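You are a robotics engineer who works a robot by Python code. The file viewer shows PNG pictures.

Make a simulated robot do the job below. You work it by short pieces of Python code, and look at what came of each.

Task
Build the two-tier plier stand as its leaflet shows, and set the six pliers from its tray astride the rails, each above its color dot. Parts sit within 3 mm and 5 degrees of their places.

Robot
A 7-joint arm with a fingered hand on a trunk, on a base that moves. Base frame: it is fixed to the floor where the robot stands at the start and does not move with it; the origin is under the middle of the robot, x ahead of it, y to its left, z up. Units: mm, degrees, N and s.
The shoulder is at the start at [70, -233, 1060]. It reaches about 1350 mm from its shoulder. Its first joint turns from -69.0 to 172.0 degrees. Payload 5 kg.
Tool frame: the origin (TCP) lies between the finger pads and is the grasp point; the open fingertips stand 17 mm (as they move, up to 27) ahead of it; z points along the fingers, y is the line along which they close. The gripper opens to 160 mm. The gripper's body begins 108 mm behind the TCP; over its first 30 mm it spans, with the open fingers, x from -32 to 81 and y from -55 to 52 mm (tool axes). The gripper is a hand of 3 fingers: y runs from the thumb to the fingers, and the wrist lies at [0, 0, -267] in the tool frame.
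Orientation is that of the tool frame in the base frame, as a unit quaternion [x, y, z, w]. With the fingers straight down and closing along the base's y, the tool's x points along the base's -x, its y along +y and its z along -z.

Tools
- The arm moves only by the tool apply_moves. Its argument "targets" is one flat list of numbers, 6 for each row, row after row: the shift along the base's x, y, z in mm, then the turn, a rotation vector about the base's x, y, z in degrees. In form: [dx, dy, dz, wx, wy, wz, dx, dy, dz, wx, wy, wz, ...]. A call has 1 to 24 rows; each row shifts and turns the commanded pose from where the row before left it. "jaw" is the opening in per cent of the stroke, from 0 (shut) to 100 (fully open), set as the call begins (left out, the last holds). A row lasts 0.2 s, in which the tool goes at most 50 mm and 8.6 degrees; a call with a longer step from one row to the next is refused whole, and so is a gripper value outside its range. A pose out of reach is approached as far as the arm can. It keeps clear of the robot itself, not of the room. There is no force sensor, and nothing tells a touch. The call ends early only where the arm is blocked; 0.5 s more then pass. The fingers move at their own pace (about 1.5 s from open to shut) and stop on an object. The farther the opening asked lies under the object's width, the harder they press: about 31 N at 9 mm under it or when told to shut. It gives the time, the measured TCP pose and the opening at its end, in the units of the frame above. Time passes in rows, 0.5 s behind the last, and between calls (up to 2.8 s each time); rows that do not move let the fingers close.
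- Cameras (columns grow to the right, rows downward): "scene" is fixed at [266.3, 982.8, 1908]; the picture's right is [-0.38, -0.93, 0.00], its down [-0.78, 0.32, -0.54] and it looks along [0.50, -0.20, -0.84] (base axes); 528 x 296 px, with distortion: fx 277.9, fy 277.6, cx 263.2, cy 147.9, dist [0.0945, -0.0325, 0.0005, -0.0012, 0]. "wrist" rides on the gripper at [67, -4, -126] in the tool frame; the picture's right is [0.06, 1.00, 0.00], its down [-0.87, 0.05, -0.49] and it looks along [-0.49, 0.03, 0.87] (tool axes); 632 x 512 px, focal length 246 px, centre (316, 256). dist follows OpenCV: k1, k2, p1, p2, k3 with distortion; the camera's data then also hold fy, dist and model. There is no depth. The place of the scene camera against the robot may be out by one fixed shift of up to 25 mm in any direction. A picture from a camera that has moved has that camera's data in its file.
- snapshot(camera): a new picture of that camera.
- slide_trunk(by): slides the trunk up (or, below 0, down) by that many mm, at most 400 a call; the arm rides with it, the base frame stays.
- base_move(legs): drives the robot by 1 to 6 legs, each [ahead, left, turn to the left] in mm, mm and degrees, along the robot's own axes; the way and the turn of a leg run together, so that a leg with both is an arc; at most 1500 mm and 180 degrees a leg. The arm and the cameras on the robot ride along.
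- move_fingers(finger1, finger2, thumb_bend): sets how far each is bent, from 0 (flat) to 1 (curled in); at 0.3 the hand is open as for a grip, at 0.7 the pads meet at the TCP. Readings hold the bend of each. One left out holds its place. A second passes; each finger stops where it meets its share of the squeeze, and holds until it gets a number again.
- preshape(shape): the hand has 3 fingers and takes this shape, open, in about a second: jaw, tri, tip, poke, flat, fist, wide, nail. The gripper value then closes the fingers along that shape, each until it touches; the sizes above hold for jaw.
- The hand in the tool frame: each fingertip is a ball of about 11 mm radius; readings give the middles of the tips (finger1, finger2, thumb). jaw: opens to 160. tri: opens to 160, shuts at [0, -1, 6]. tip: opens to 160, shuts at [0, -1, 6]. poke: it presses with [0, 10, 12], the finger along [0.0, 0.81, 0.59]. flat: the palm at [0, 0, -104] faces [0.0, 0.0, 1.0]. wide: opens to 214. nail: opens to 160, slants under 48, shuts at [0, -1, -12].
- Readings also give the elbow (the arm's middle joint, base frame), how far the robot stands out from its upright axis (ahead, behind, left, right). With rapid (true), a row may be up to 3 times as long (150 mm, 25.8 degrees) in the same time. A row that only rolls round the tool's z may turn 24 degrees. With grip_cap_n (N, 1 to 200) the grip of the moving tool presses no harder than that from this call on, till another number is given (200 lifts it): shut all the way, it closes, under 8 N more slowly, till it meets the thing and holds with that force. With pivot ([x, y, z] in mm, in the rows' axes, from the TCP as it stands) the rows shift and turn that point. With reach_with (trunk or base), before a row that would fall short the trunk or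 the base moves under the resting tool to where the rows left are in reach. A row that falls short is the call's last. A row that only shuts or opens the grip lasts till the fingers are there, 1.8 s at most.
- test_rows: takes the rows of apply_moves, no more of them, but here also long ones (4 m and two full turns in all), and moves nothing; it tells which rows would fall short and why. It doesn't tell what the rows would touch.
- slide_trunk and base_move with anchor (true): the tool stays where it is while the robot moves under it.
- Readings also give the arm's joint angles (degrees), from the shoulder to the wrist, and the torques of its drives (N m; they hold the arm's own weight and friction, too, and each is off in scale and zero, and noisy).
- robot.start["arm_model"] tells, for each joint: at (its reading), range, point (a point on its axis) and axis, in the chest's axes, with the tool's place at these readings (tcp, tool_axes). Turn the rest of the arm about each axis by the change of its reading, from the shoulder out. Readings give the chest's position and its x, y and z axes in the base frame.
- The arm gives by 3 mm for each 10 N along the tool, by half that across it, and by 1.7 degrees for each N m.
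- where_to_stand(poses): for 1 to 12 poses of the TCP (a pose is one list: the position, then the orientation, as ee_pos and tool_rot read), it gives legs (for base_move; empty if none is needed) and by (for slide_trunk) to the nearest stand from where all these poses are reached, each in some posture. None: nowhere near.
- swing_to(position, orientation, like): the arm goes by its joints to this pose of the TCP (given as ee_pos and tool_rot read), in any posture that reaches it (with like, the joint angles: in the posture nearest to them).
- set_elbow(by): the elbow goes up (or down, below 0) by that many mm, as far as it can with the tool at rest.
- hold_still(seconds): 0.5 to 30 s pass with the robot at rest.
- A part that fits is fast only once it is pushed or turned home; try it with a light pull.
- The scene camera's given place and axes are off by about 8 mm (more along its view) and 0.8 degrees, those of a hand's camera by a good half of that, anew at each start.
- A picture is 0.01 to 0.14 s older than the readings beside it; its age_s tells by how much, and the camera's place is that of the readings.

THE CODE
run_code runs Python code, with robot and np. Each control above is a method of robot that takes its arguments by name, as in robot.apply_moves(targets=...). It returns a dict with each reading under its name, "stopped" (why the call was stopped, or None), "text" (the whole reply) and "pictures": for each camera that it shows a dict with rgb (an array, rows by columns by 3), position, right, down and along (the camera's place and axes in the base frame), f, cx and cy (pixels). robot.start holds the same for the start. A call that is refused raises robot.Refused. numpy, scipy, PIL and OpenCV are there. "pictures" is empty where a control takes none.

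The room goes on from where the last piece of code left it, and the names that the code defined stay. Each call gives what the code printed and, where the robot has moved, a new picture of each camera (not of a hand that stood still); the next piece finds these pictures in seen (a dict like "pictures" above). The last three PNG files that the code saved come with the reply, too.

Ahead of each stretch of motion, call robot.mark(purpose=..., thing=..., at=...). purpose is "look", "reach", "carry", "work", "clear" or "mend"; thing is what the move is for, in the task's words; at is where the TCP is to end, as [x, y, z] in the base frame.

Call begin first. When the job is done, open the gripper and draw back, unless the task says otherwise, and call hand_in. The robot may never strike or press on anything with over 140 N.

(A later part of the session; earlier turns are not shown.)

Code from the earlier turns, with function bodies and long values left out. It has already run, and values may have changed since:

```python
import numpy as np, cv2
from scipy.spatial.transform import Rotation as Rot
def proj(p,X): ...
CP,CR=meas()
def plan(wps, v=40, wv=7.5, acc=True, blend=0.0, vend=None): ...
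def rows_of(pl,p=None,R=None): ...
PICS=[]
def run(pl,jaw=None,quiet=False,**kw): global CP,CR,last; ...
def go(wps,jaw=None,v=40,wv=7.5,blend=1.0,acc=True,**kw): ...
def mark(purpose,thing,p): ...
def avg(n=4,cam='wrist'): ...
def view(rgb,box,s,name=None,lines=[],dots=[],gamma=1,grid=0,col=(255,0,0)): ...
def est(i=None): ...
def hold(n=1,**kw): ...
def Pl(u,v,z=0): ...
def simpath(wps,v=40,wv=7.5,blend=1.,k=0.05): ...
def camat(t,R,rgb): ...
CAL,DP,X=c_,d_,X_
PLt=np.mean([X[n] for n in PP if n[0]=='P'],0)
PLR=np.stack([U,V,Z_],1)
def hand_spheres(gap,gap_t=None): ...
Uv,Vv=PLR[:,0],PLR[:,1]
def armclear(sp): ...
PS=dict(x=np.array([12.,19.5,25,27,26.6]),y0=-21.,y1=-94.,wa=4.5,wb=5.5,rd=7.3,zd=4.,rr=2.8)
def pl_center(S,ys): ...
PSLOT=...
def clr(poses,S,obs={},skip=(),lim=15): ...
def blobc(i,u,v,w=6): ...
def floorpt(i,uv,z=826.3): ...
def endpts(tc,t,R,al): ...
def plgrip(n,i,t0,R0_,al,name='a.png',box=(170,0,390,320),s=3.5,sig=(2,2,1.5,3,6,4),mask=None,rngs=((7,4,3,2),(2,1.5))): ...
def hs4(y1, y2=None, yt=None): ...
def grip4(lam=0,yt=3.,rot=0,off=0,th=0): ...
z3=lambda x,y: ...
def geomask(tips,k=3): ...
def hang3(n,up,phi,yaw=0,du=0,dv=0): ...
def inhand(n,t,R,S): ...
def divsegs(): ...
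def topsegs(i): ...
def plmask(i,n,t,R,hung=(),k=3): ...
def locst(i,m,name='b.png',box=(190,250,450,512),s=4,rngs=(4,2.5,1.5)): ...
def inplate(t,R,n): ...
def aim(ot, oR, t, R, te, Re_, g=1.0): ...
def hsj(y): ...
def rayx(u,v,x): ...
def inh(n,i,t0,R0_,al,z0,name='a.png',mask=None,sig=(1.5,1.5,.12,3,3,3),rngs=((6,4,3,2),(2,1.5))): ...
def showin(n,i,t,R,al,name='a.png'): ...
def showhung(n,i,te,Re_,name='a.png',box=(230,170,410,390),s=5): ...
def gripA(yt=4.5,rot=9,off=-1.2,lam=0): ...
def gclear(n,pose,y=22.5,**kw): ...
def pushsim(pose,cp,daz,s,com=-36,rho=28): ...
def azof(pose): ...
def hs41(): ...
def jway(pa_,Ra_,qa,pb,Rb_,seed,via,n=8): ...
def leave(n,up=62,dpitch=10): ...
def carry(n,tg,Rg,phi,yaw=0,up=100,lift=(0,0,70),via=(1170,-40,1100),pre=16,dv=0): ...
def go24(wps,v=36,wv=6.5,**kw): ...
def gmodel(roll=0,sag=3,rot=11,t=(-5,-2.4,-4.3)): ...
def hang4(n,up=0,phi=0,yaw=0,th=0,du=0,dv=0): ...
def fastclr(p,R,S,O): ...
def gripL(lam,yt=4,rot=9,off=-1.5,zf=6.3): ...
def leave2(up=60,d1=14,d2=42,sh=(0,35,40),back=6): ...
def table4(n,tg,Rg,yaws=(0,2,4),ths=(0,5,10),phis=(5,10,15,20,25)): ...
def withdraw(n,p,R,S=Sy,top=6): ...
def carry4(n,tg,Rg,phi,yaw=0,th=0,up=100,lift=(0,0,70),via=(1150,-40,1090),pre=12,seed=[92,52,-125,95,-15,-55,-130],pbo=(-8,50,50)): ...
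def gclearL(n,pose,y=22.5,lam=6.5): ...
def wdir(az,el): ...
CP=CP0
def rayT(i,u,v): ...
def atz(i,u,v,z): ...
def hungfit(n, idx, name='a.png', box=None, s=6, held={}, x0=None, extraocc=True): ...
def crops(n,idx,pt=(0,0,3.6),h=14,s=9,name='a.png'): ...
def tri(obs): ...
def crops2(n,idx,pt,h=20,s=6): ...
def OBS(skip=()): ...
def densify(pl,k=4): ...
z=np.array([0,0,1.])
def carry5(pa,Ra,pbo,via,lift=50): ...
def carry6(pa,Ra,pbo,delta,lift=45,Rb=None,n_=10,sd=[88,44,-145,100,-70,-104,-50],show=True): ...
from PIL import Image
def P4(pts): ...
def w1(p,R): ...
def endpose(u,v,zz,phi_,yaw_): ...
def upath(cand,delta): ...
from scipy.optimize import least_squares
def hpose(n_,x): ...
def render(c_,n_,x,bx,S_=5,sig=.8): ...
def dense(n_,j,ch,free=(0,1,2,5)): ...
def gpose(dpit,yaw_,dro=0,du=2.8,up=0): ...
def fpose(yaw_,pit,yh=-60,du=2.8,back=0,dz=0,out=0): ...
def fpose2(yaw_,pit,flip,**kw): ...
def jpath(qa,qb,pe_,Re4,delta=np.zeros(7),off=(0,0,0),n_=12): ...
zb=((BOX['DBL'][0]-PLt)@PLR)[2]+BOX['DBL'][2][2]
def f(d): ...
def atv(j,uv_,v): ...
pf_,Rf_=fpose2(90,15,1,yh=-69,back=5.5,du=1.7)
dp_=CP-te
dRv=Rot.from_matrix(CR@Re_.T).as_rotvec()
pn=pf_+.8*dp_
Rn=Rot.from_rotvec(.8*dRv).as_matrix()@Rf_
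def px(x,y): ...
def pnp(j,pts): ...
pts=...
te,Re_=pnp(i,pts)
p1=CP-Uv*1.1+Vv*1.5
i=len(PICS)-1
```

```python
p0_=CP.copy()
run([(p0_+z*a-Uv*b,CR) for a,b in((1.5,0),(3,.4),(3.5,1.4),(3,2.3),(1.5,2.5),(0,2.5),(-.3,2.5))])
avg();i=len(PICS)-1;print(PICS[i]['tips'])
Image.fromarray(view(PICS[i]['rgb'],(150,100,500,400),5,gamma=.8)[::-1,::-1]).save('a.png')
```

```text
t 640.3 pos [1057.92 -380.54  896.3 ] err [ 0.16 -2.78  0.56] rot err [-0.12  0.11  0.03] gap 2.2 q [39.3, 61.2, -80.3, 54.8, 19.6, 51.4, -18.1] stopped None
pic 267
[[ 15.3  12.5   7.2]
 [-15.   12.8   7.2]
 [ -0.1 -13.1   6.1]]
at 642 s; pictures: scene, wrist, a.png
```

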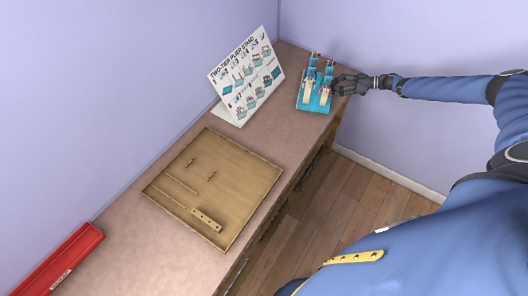

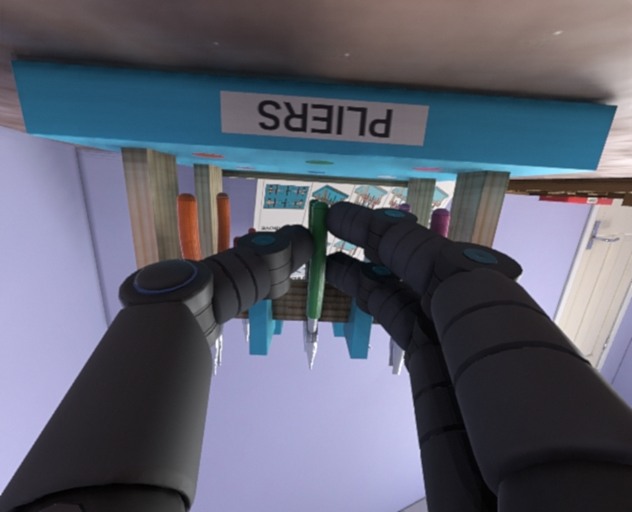

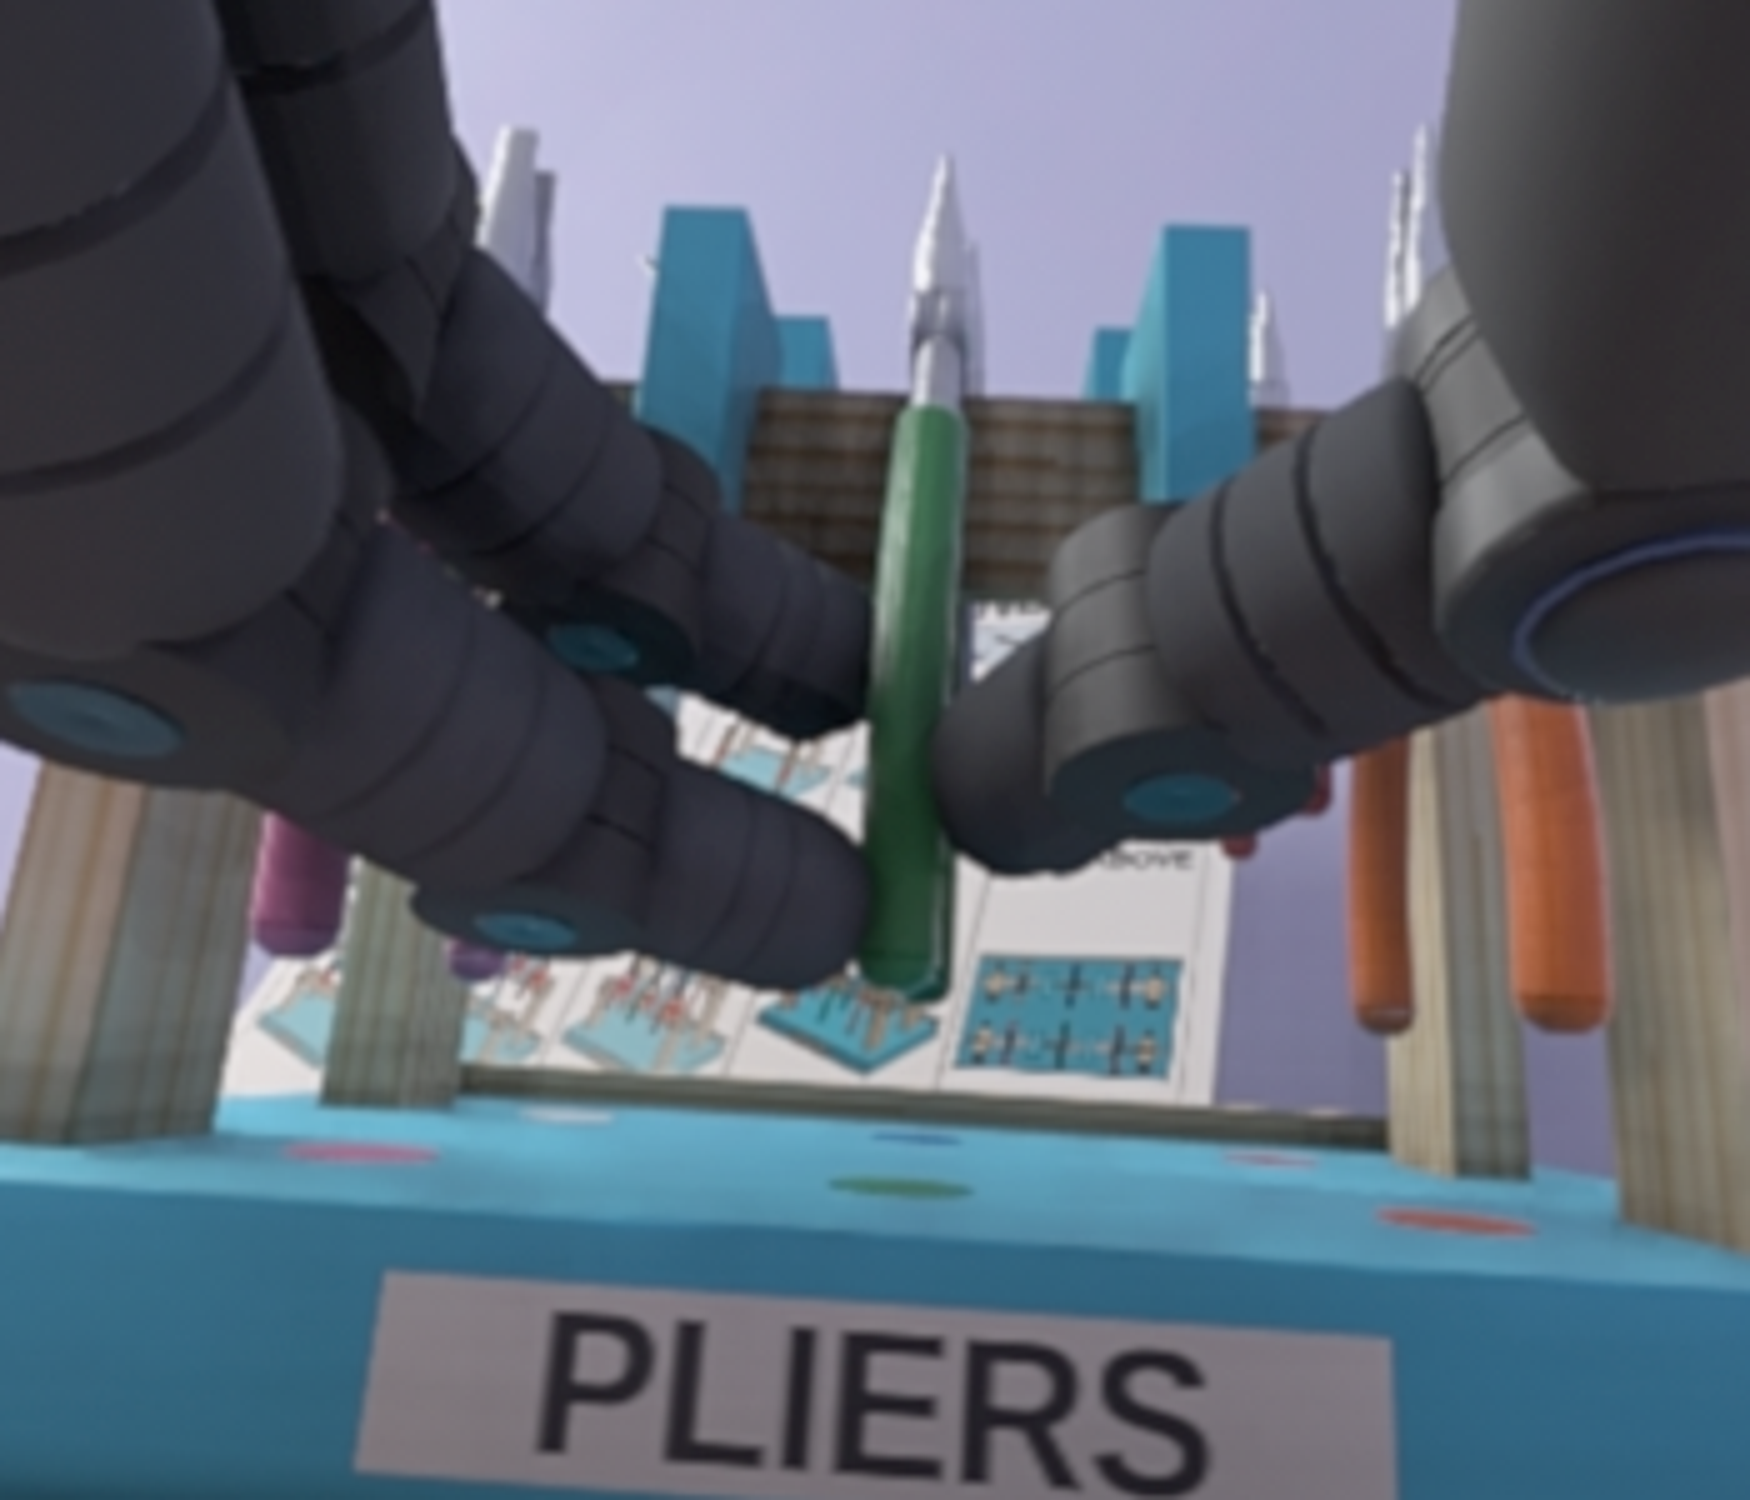

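```python
pts=[((361,1153),(-66.1,-42,0)),((901,1187),(0,-42,0)),((1455,1221),(66.1,-42,0)),((566,1116),(-66.1,42,0)),((917,1138),(0,42,0)),((1269,1159),(66.1,42,0)),
((666,207),(-39.3,-60,123.6)),((746,209),(-27.3,-60,123.6)),((1166,225),(27.3,-60,123.6)),((1249,227),(39.3,-60,123.6)),((828,318),(-27.3,24,zb)),((1097,328),(27.3,24,zb))]
te,Re_=pnp(i,pts)
for nm,xy,v in [('green tip',(898,950),-68.5),('green back tip',(921,980),-15.5),('green mid',(911,660),-67.5),('sleeve top',(932,412),-54),('pivot',(939,320),-42),('jaw tip',(947,160),-46.5)]:
    print(nm,atv(i,px(*xy),v))
print('tips',((te+PICS[i]['tips']@Re_.T-PLt)@PLR).round(1))
```

```text
[-1.76  0.    0.32  0.14  0.04  0.18] 1.0
green tip [ -1.1 -68.5  26.4]
green back tip [  0.4 -15.5  26.1]
green mid [ -1.7 -67.5  59. ]
sleeve top [ -1.7 -54.   97.8]
pivot [ -1.9 -42.  119.4]
jaw tip [ -2.1 -46.5 143.4]
tips [[-13.8 -70.4  30.6]
 [-14.1 -62.7  59.9]
 [ 11.8 -67.5  45.8]]
at 642 s; pictures: none, as the robot has not moved
```

```python
p0_=CP.copy()
run([(p0_+z*a+Uv*b,CR) for a,b in((1.5,0),(2.8,.6),(2.8,1.4),(1.4,1.7),(0,1.7))])
avg();i=len(PICS)-1;print(PICS[i]['tips'])
Image.fromarray(view(PICS[i]['rgb'],(150,100,500,400),5,gamma=.8)[::-1,::-1]).save('a.png')
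```

```text
t 645.9 pos [1058.19 -380.85  898.1 ] err [-0.17 -1.5   2.36] rot err [-0.21  0.19 -0.07] gap 2.5 q [39.4, 61.3, -80.3, 54.8, 19.4, 51.4, -18.1] stopped None
pic 268
[[ 15.3  12.5   7.2]
 [-14.7  13.    6. ]
 [ -0.8 -13.9   4.9]]
at 646 s; pictures: scene, wrist, a.png
```

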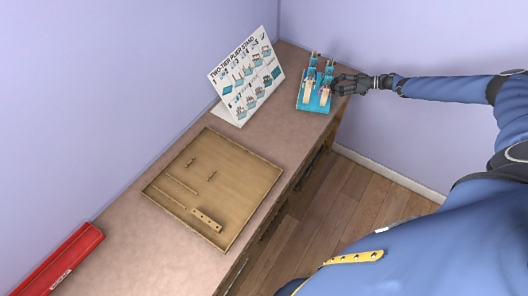

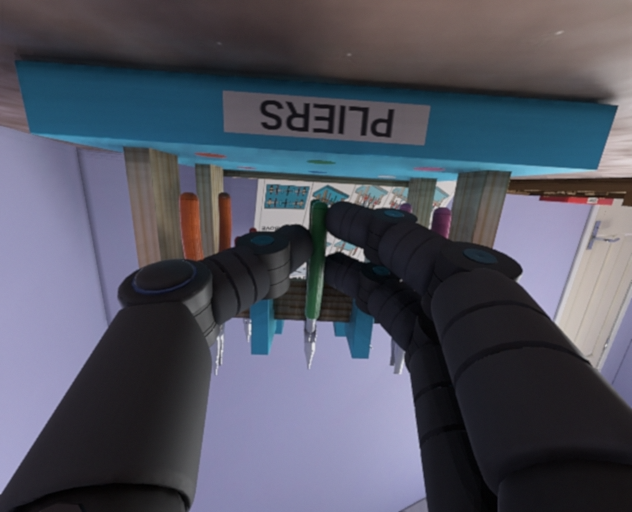

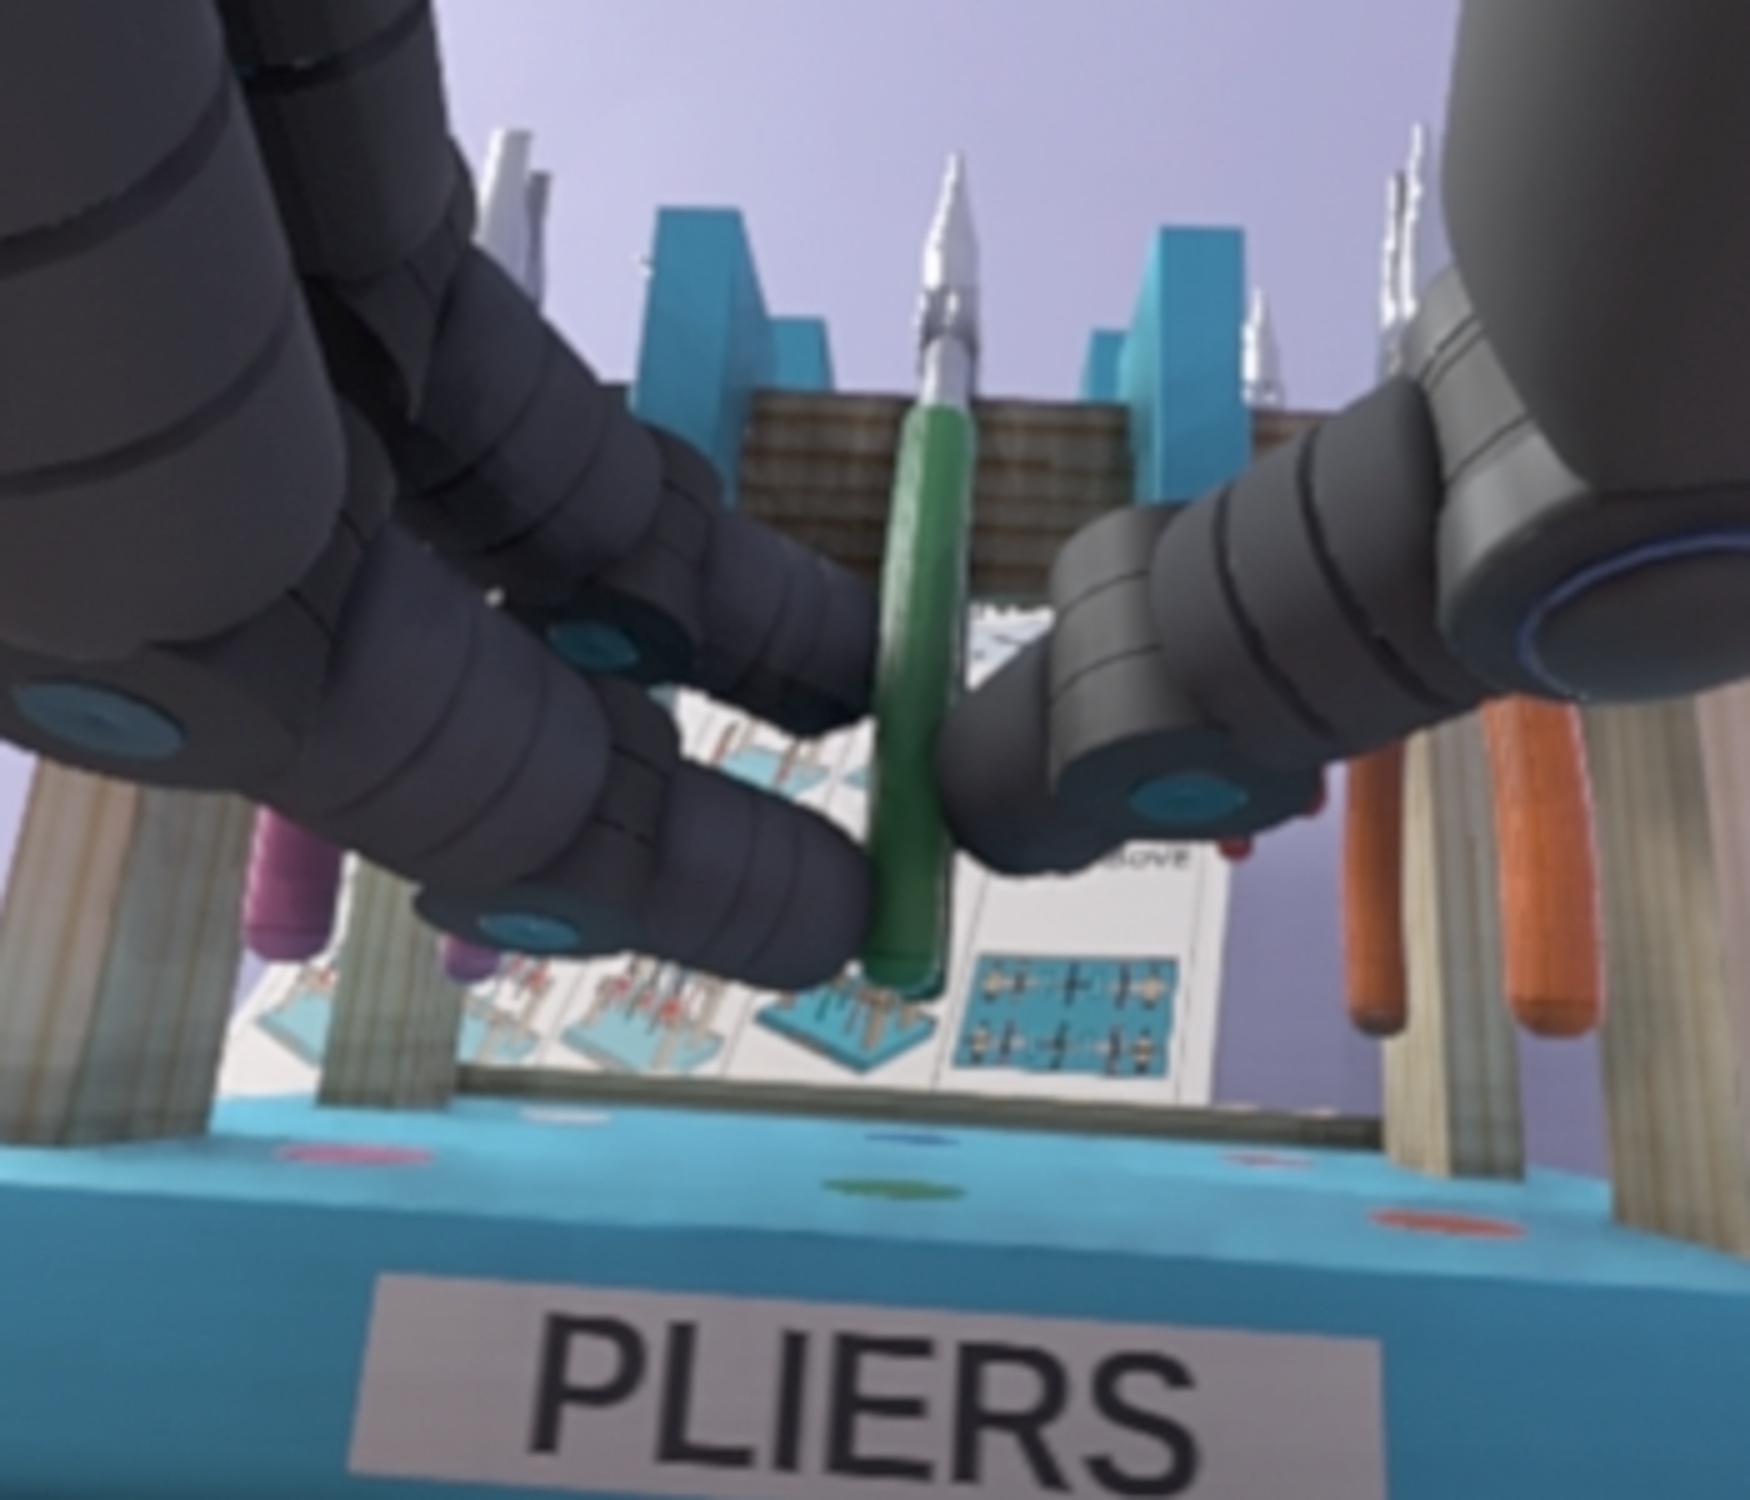

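```python
pe_,Re4=fpose2(90,26,1,yh=-69,back=125,dz=10,du=0)
mark('clear','green pliers',pe_)
hold(4,jaw=17)
avg();i=len(PICS)-1;print(PICS[i]['tips'])
Image.fromarray(view(PICS[i]['rgb'],(150,100,500,400),5,gamma=.8)[::-1,::-1]).save('a.png')
```

```text
t 648.1 pos [1058.28 -380.9   898.2 ] err [-0.09 -1.55  2.46] rot err [-0.11  0.2   0.07] gap 28.2 q [39.3, 61.3, -80.2, 54.8, 19.5, 51.4, -18.1] stopped None
pic 269
[[ 15.   25.1   5.7]
 [-14.8  23.8   6.8]
 [ -0.9 -25.2   5.1]]
at 648 s; pictures: scene, wrist, a.png
```

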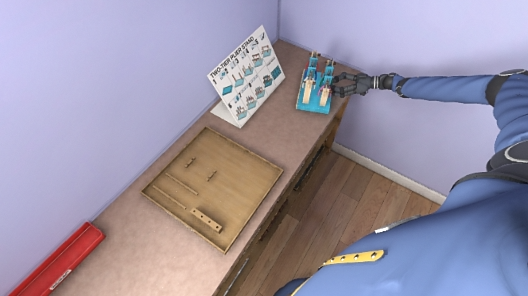

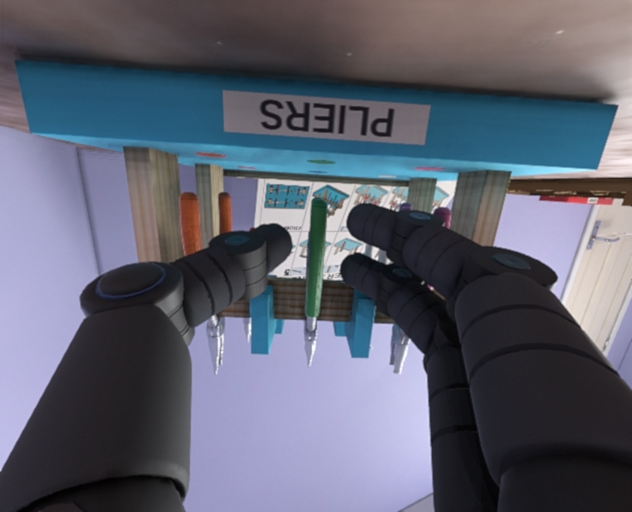

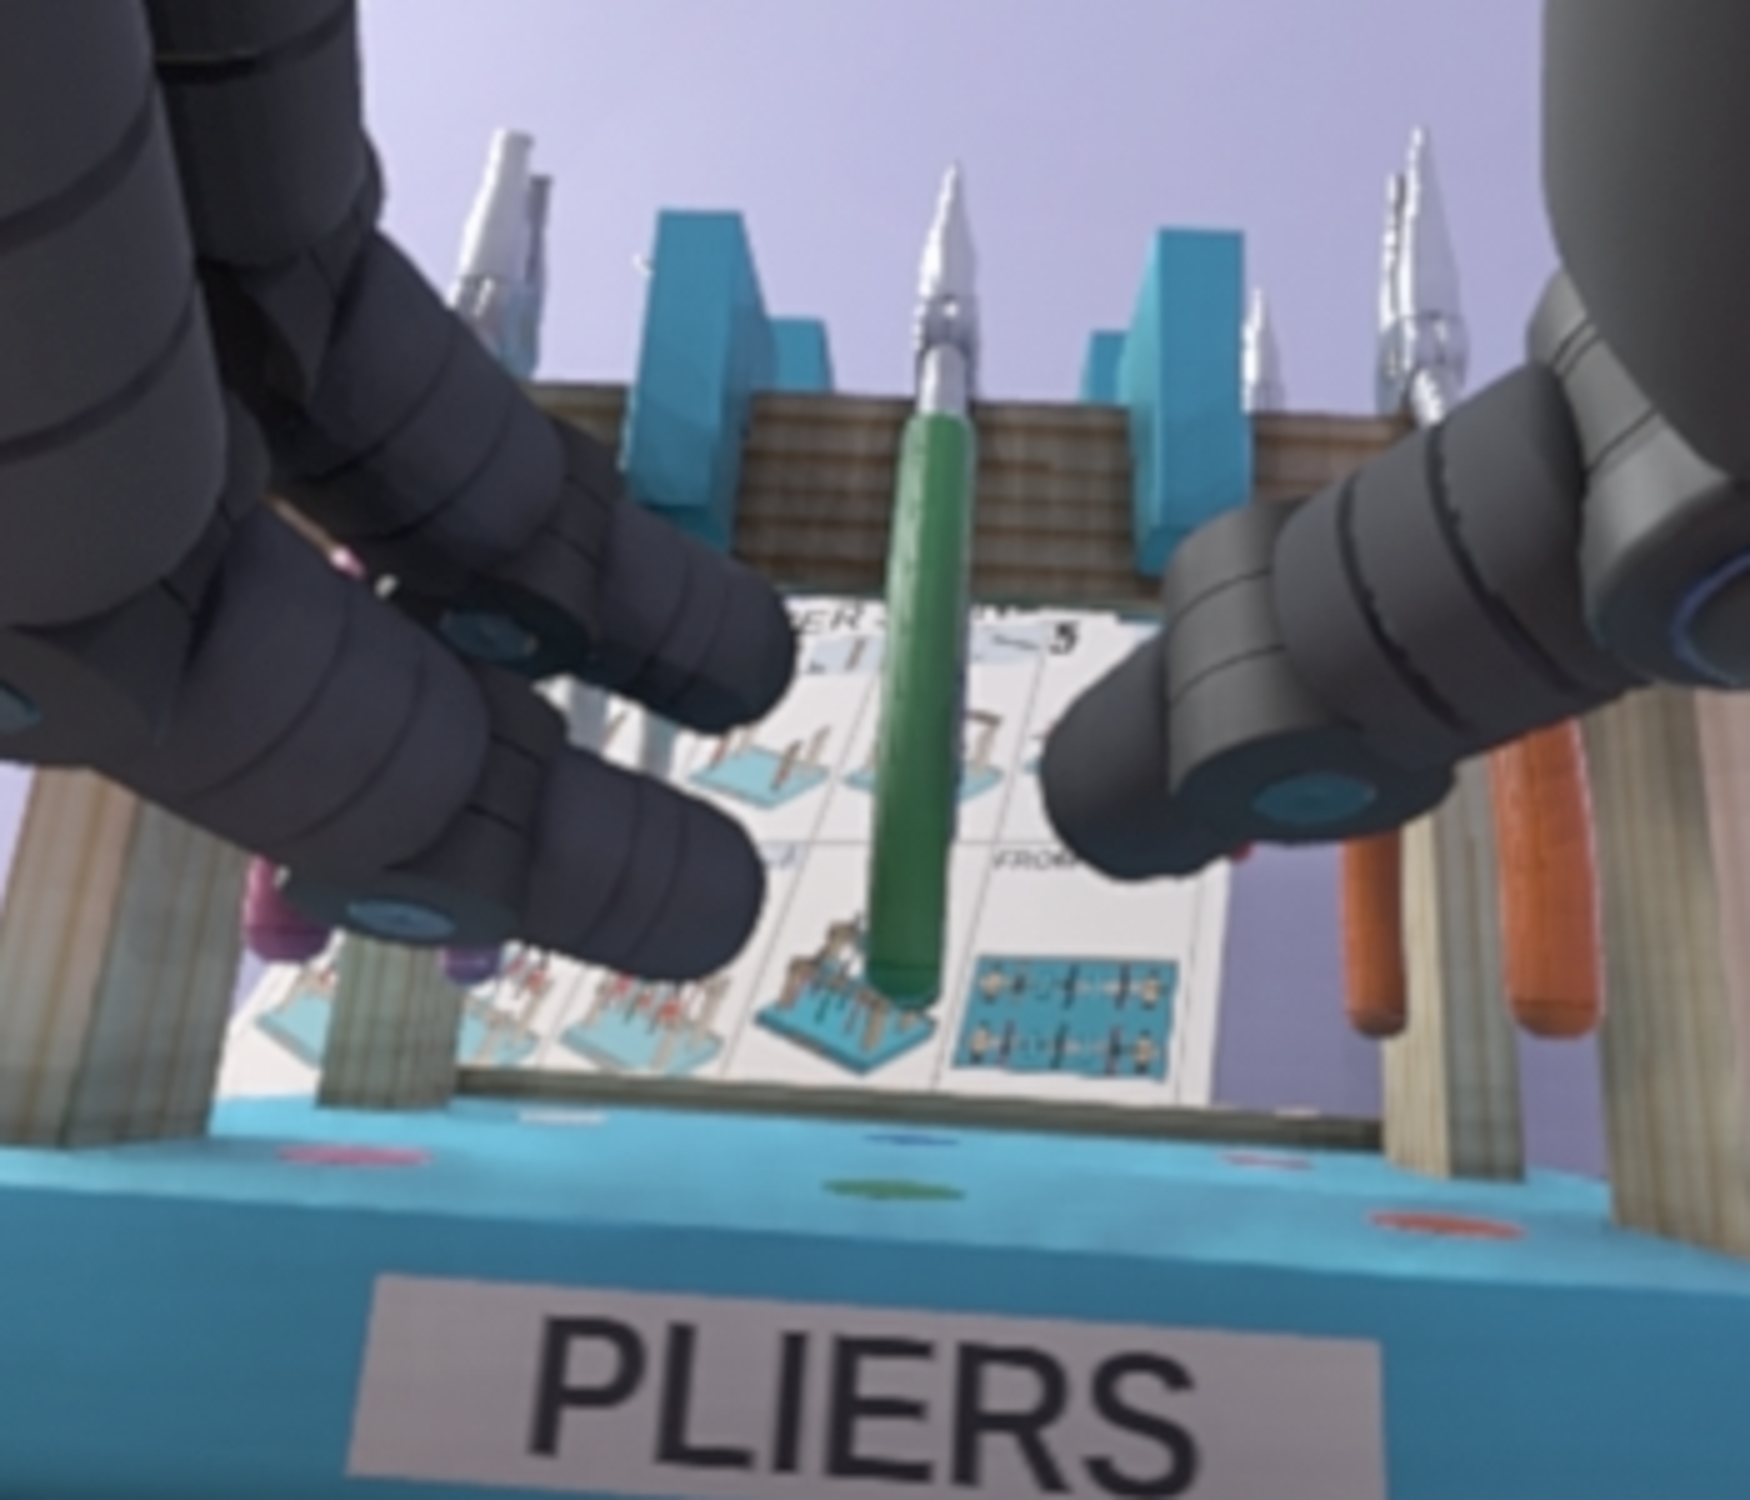

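```python
p1=CP-CR[:,2]*60
pe_,Re4=fpose2(90,34,1,yh=-69,back=160,dz=35,du=0)
pl1=plan([(p1,CR)],v=16);print(clr(pl1,hand_spheres(28),OBS(),lim=15))
seg=[(p1+(pe_-p1)*f,Rot.from_rotvec(Rot.from_matrix(Re4@CR.T).as_rotvec()*f).as_matrix()@CR) for f in np.linspace(0,1,8)]
print(clr(seg,hand_spheres(160),OBS(),lim=60))
armclear(simpath([(p1,CR),(pe_,Re4)]))
rr=robot.test_rows(targets=[float(x) for x in np.concatenate(rows_of(seg))]);print(rr['text'])
if 'every row is in reach' in rr['text']:
    mark('clear','plier stand',pe_)
    run(pl1)
    go([(pe_,Re4)],jaw=100,v=22,wv=4)
    avg();i=len(PICS)-1
    Image.fromarray(view(PICS[i]['rgb'],(200,60,440,260),7,gamma=.8)[::-1,::-1]).save('a.png')
```

```text
{'green': (6.4, 0, [0, -26, 4]), 'DFL': (9.6, 0, [-15, 25, 6])}
{'pfL': (38.5, 0, [-15, 91, 6]), 'pink': (45.0, 0, [-15, 91, 6]), 'orange': (46.2, 0, [0, -92, 4]), 'pfR': (49.4, 0, [0, -92, 4]), 'fL': (51.3, 0, [-15, 91, 6]), 'plate': (54.1, 0, [15, 91, 6]), 'fR': (57.2, 0, [0, -92, 4])}
arm min l [-245. -468. -505. -489.] min z [1289. 1003.  966.  953.] margin 52.0 end [ 60.  81. -92.  75. -13.  42. -31.   0.]
every row is in reach
fingertips at the last pose, as now bent (base frame): [[991.0, 190.0, 1005.0], [1001.0, 203.0, 1030.0], [1037.0, 167.0, 1018.0]]
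t 649.6 pos [1001.34 -401.28  911.2 ] err [-2.6  -1.69  0.32] rot err [-0.12  0.11  0.03] gap 28.2 q [36.0, 65.2, -78.0, 56.4, 21.4, 53.8, -17.0] stopped None
t 651.7 pos [ 934.49 -429.14 1020.5 ] err [-2.38 -2.46  0.74] rot err [-0.13  0.25  0.14] gap 159.4 q [59.5, 81.7, -91.2, 75.5, -13.7, 42.2, -32.1] stopped None
pic 270
at 652 s; pictures: scene, wrist, a.png
```

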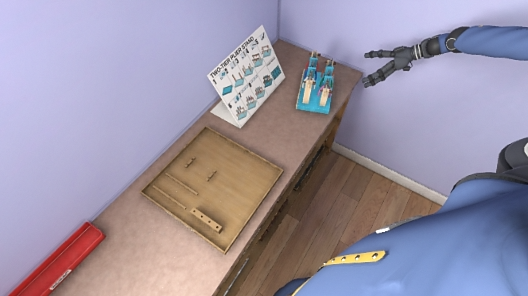

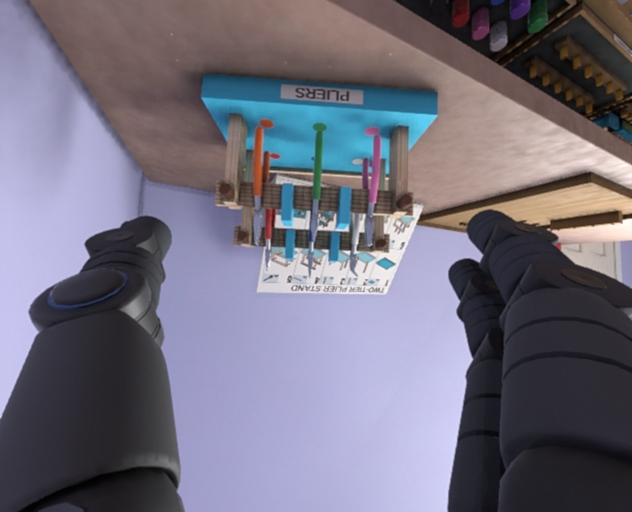

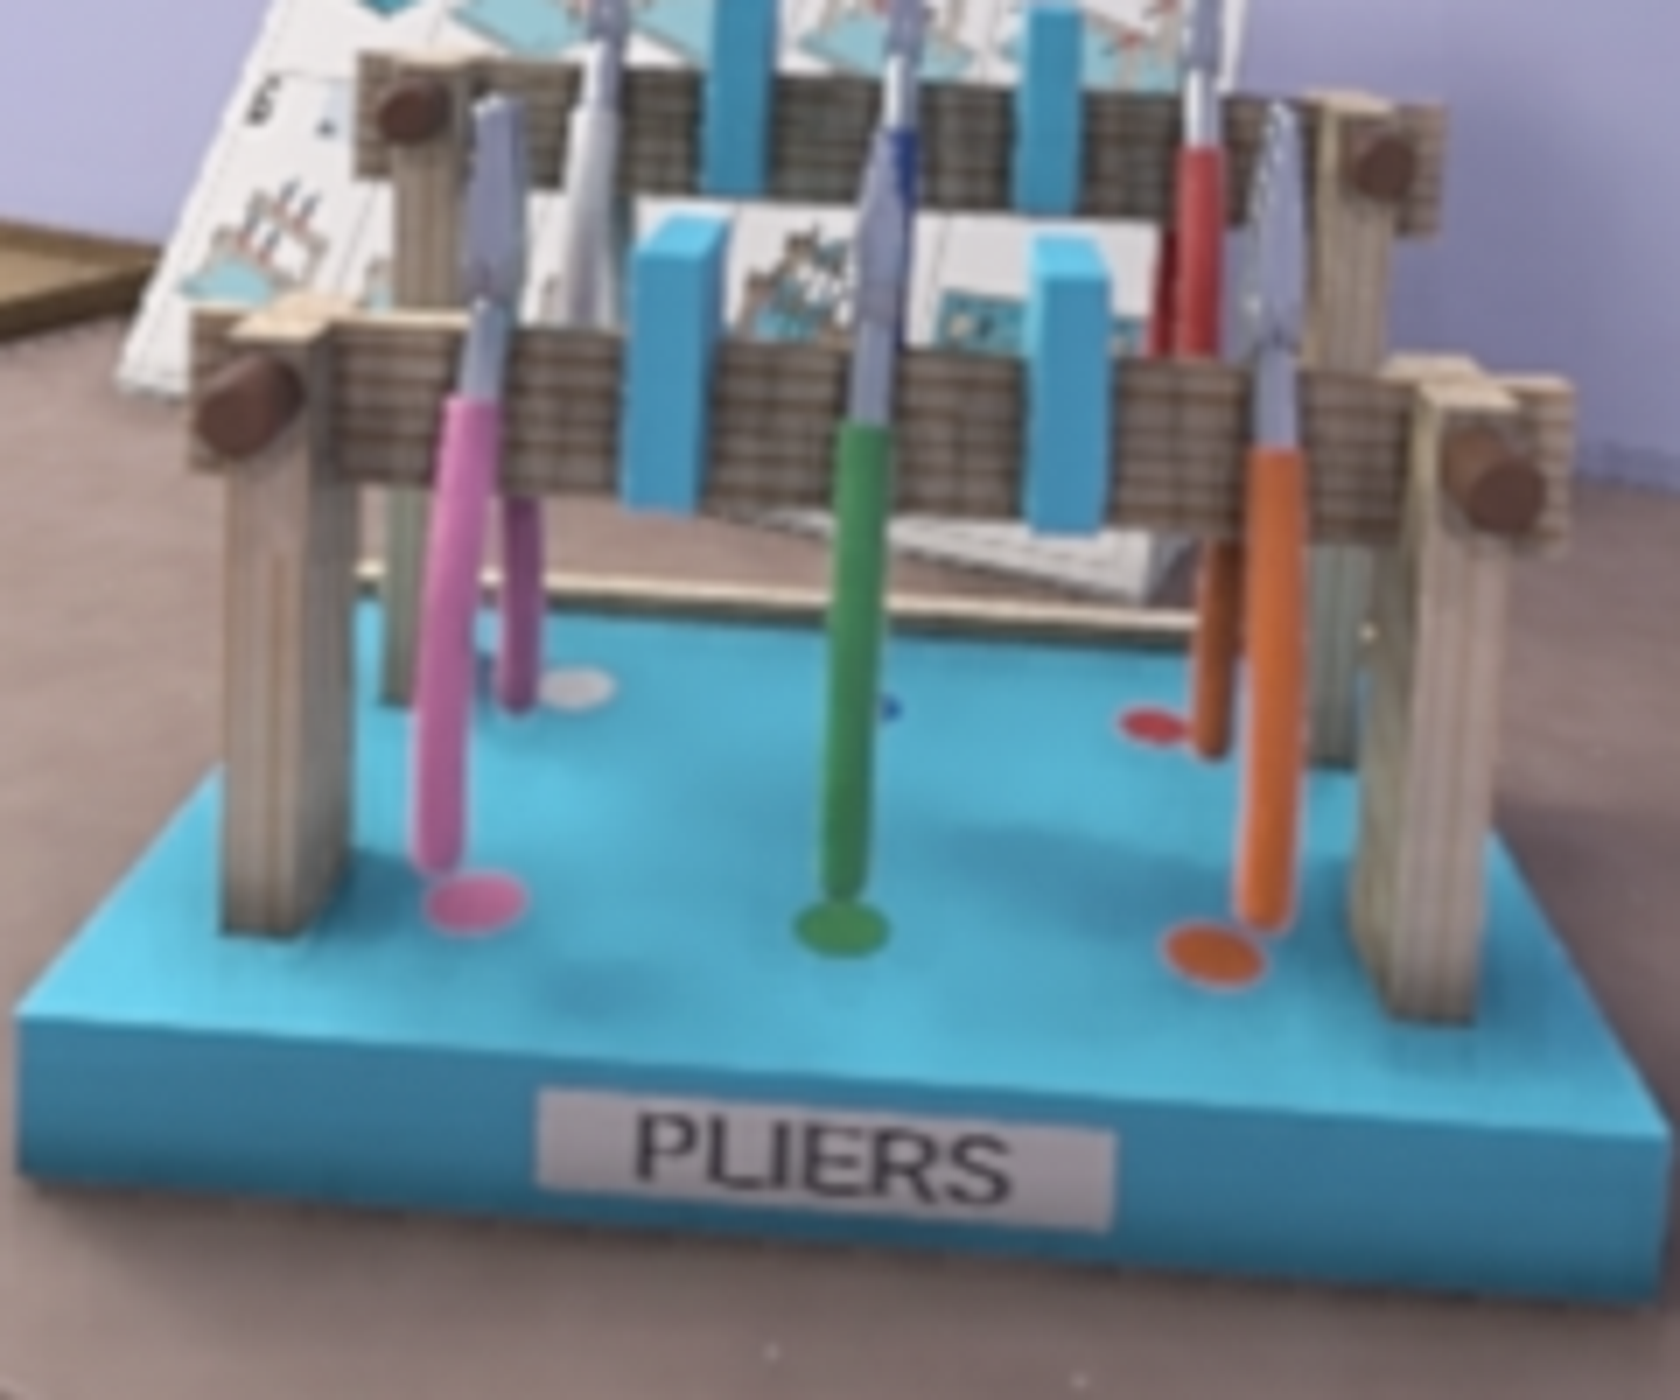

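```python
def px(x,y): return np.array([440-x/7-.5,260-y/7-.5])
pts=[((476,903),(-66.1,-42,0)),((842,928),(0,-42,0)),((1215,955),(66.1,-42,0)),((576,689),(-66.1,42,0)),((1153,725),(66.1,42,0)),((17,1012),(-130,-80,0)),((1668,1137),(130,-80,0)),
((634,252),(-39.3,-60,123.6)),((710,256),(-27.3,-60,123.6)),((1036,273),(27.3,-60,123.6)),((1112,277),(39.3,-60,123.6)),((1028,10),(27.3,24,zb)),((1082,12),(39.3,24,zb)),((190,310),(-120,-42,106)),((1572,384),(120,-42,106))]
te,Re_=pnp(i,pts)
for nm,xy,v in [('pink',(471,405),-53.5),('pink',(440,850),-68.5),('green',(866,432),-53.5),('green',(846,875),-68.5),('orange',(1277,455),-53.5),('orange',(1266,905),-68.5),('white',(594,115),30.5),('blue',(903,135),30.5),('red',(1200,155),30.5)]:
    q_=atv(i,px(*xy),v);print(nm,q_,'off',round(q_[0]-PSLOT[nm][0],1))
Image.fromarray(view(PICS[i]['rgb'],(190,60,450,310),5,gamma=.8)[::-1,::-1]).save('a.png')
view(PICS[262]['rgb'],(0,80,200,370),4,'b.png',gamma=.9)
view(PICS[263]['rgb'],(0,50,190,390),4,'c.png',gamma=.9)
```

```text
[-0.68 -0.4   0.35  0.25 -0.17  0.14] 0.8
pink [-66.8 -53.5  94.7] off -0.7
pink [-65.6 -68.5  24.9] off 0.5
green [  0.2 -53.5  94.1] off 0.2
green [  0.9 -68.5  25.4] off 0.9
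orange [ 68.7 -53.5  94.3] off 2.6
orange [ 68.5 -68.5  25.3] off 2.4
white [-64.1  30.5 133.8] off 2.0
blue [  2.8  30.5 133. ] off 2.8
red [ 66.3  30.5 132.1] off 0.2
at 652 s; pictures: a.png, b.png, c.png
```

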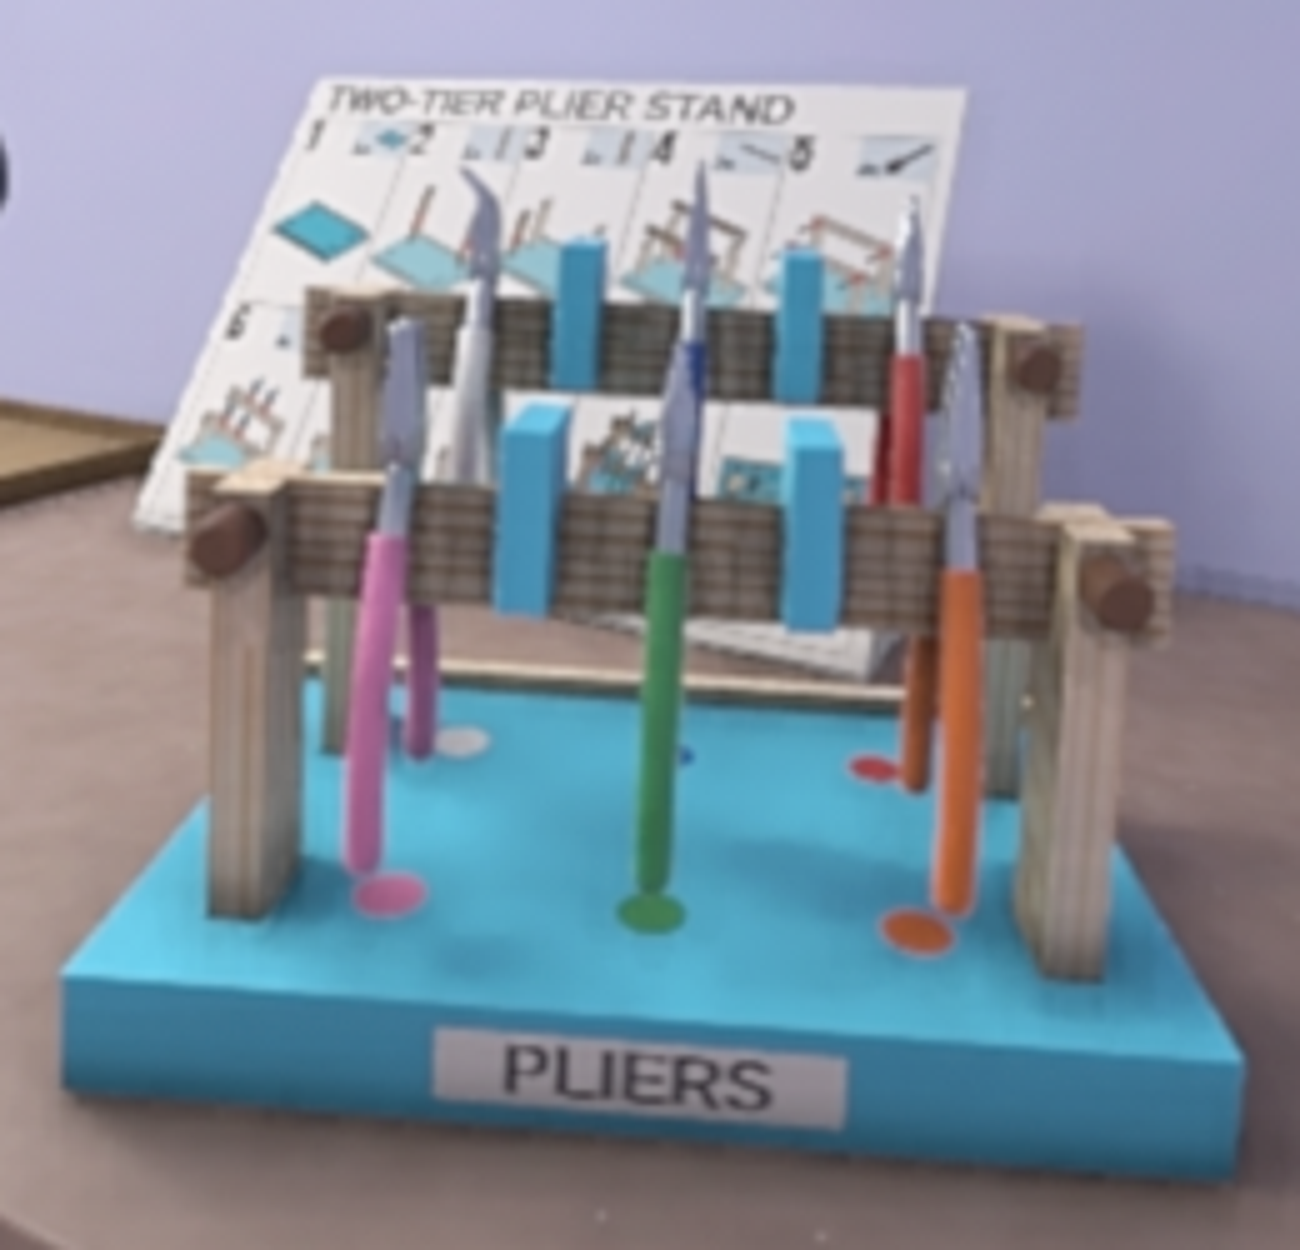

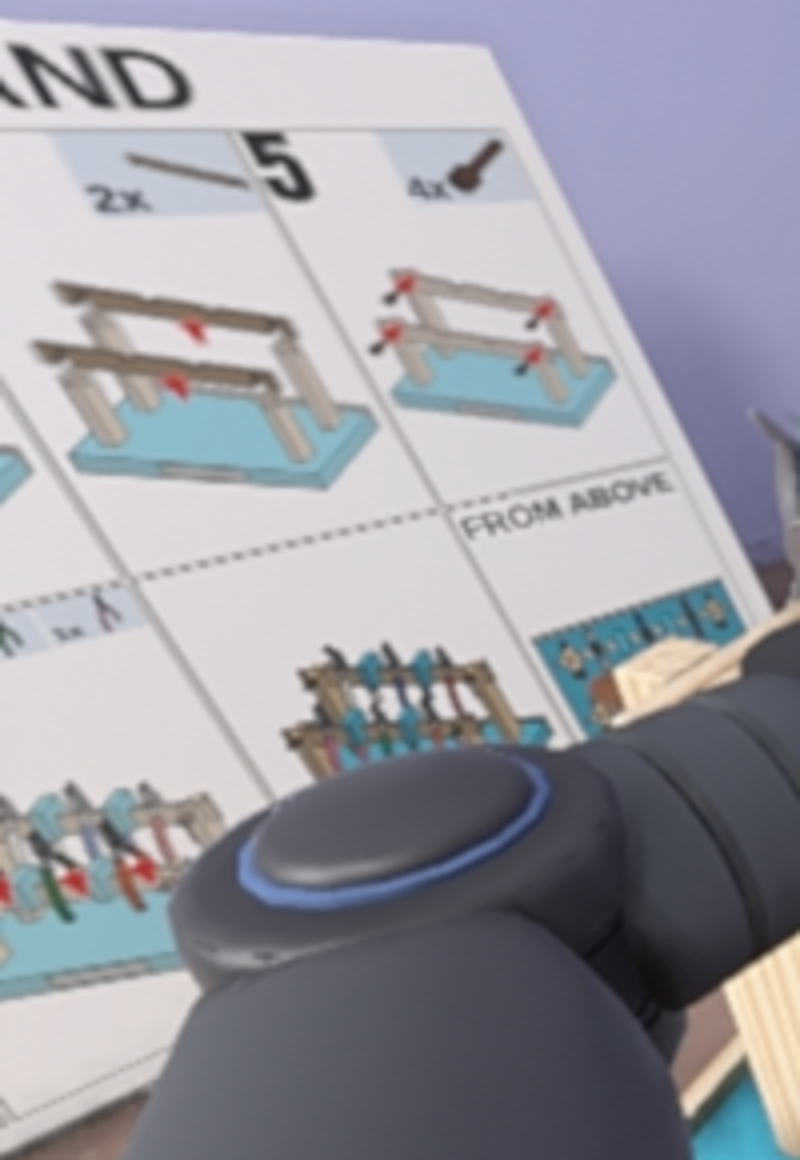

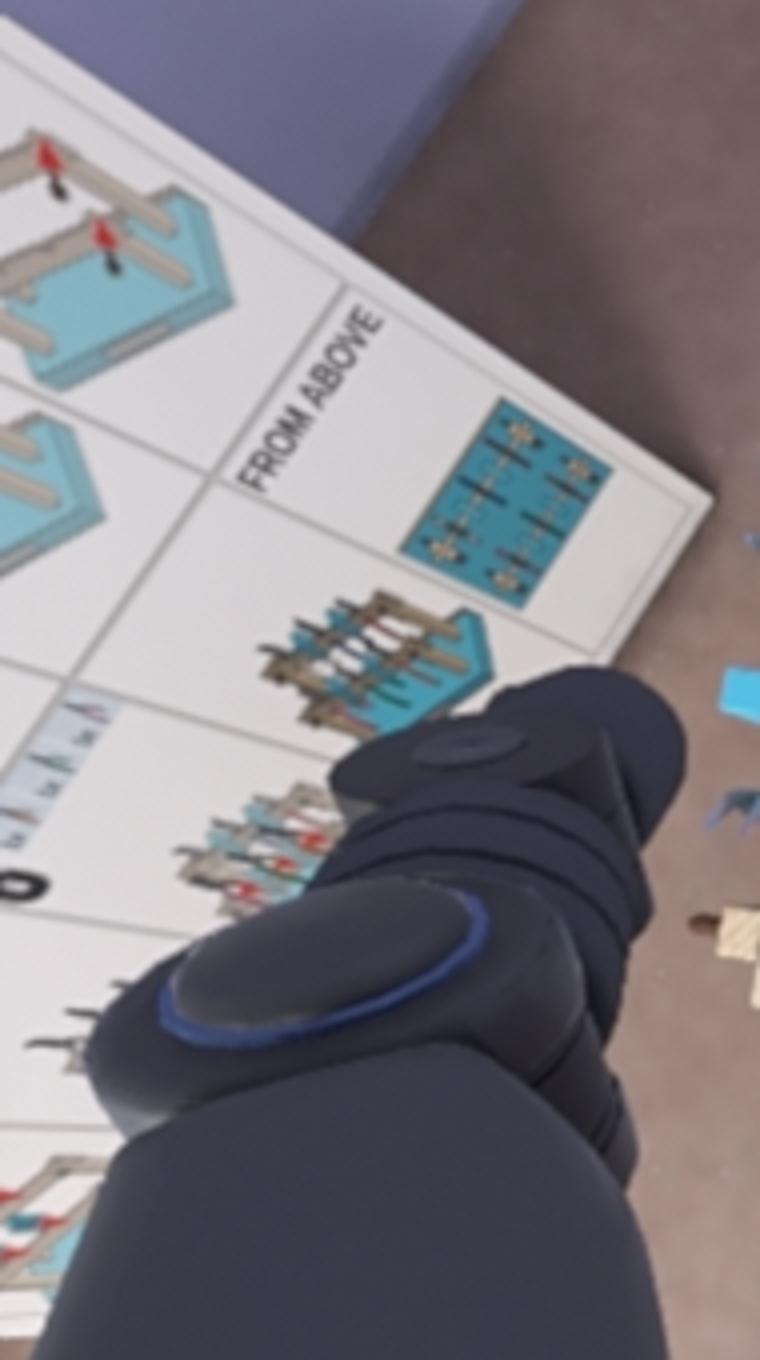

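Request:
hand_in()

```text
Handed in.
```

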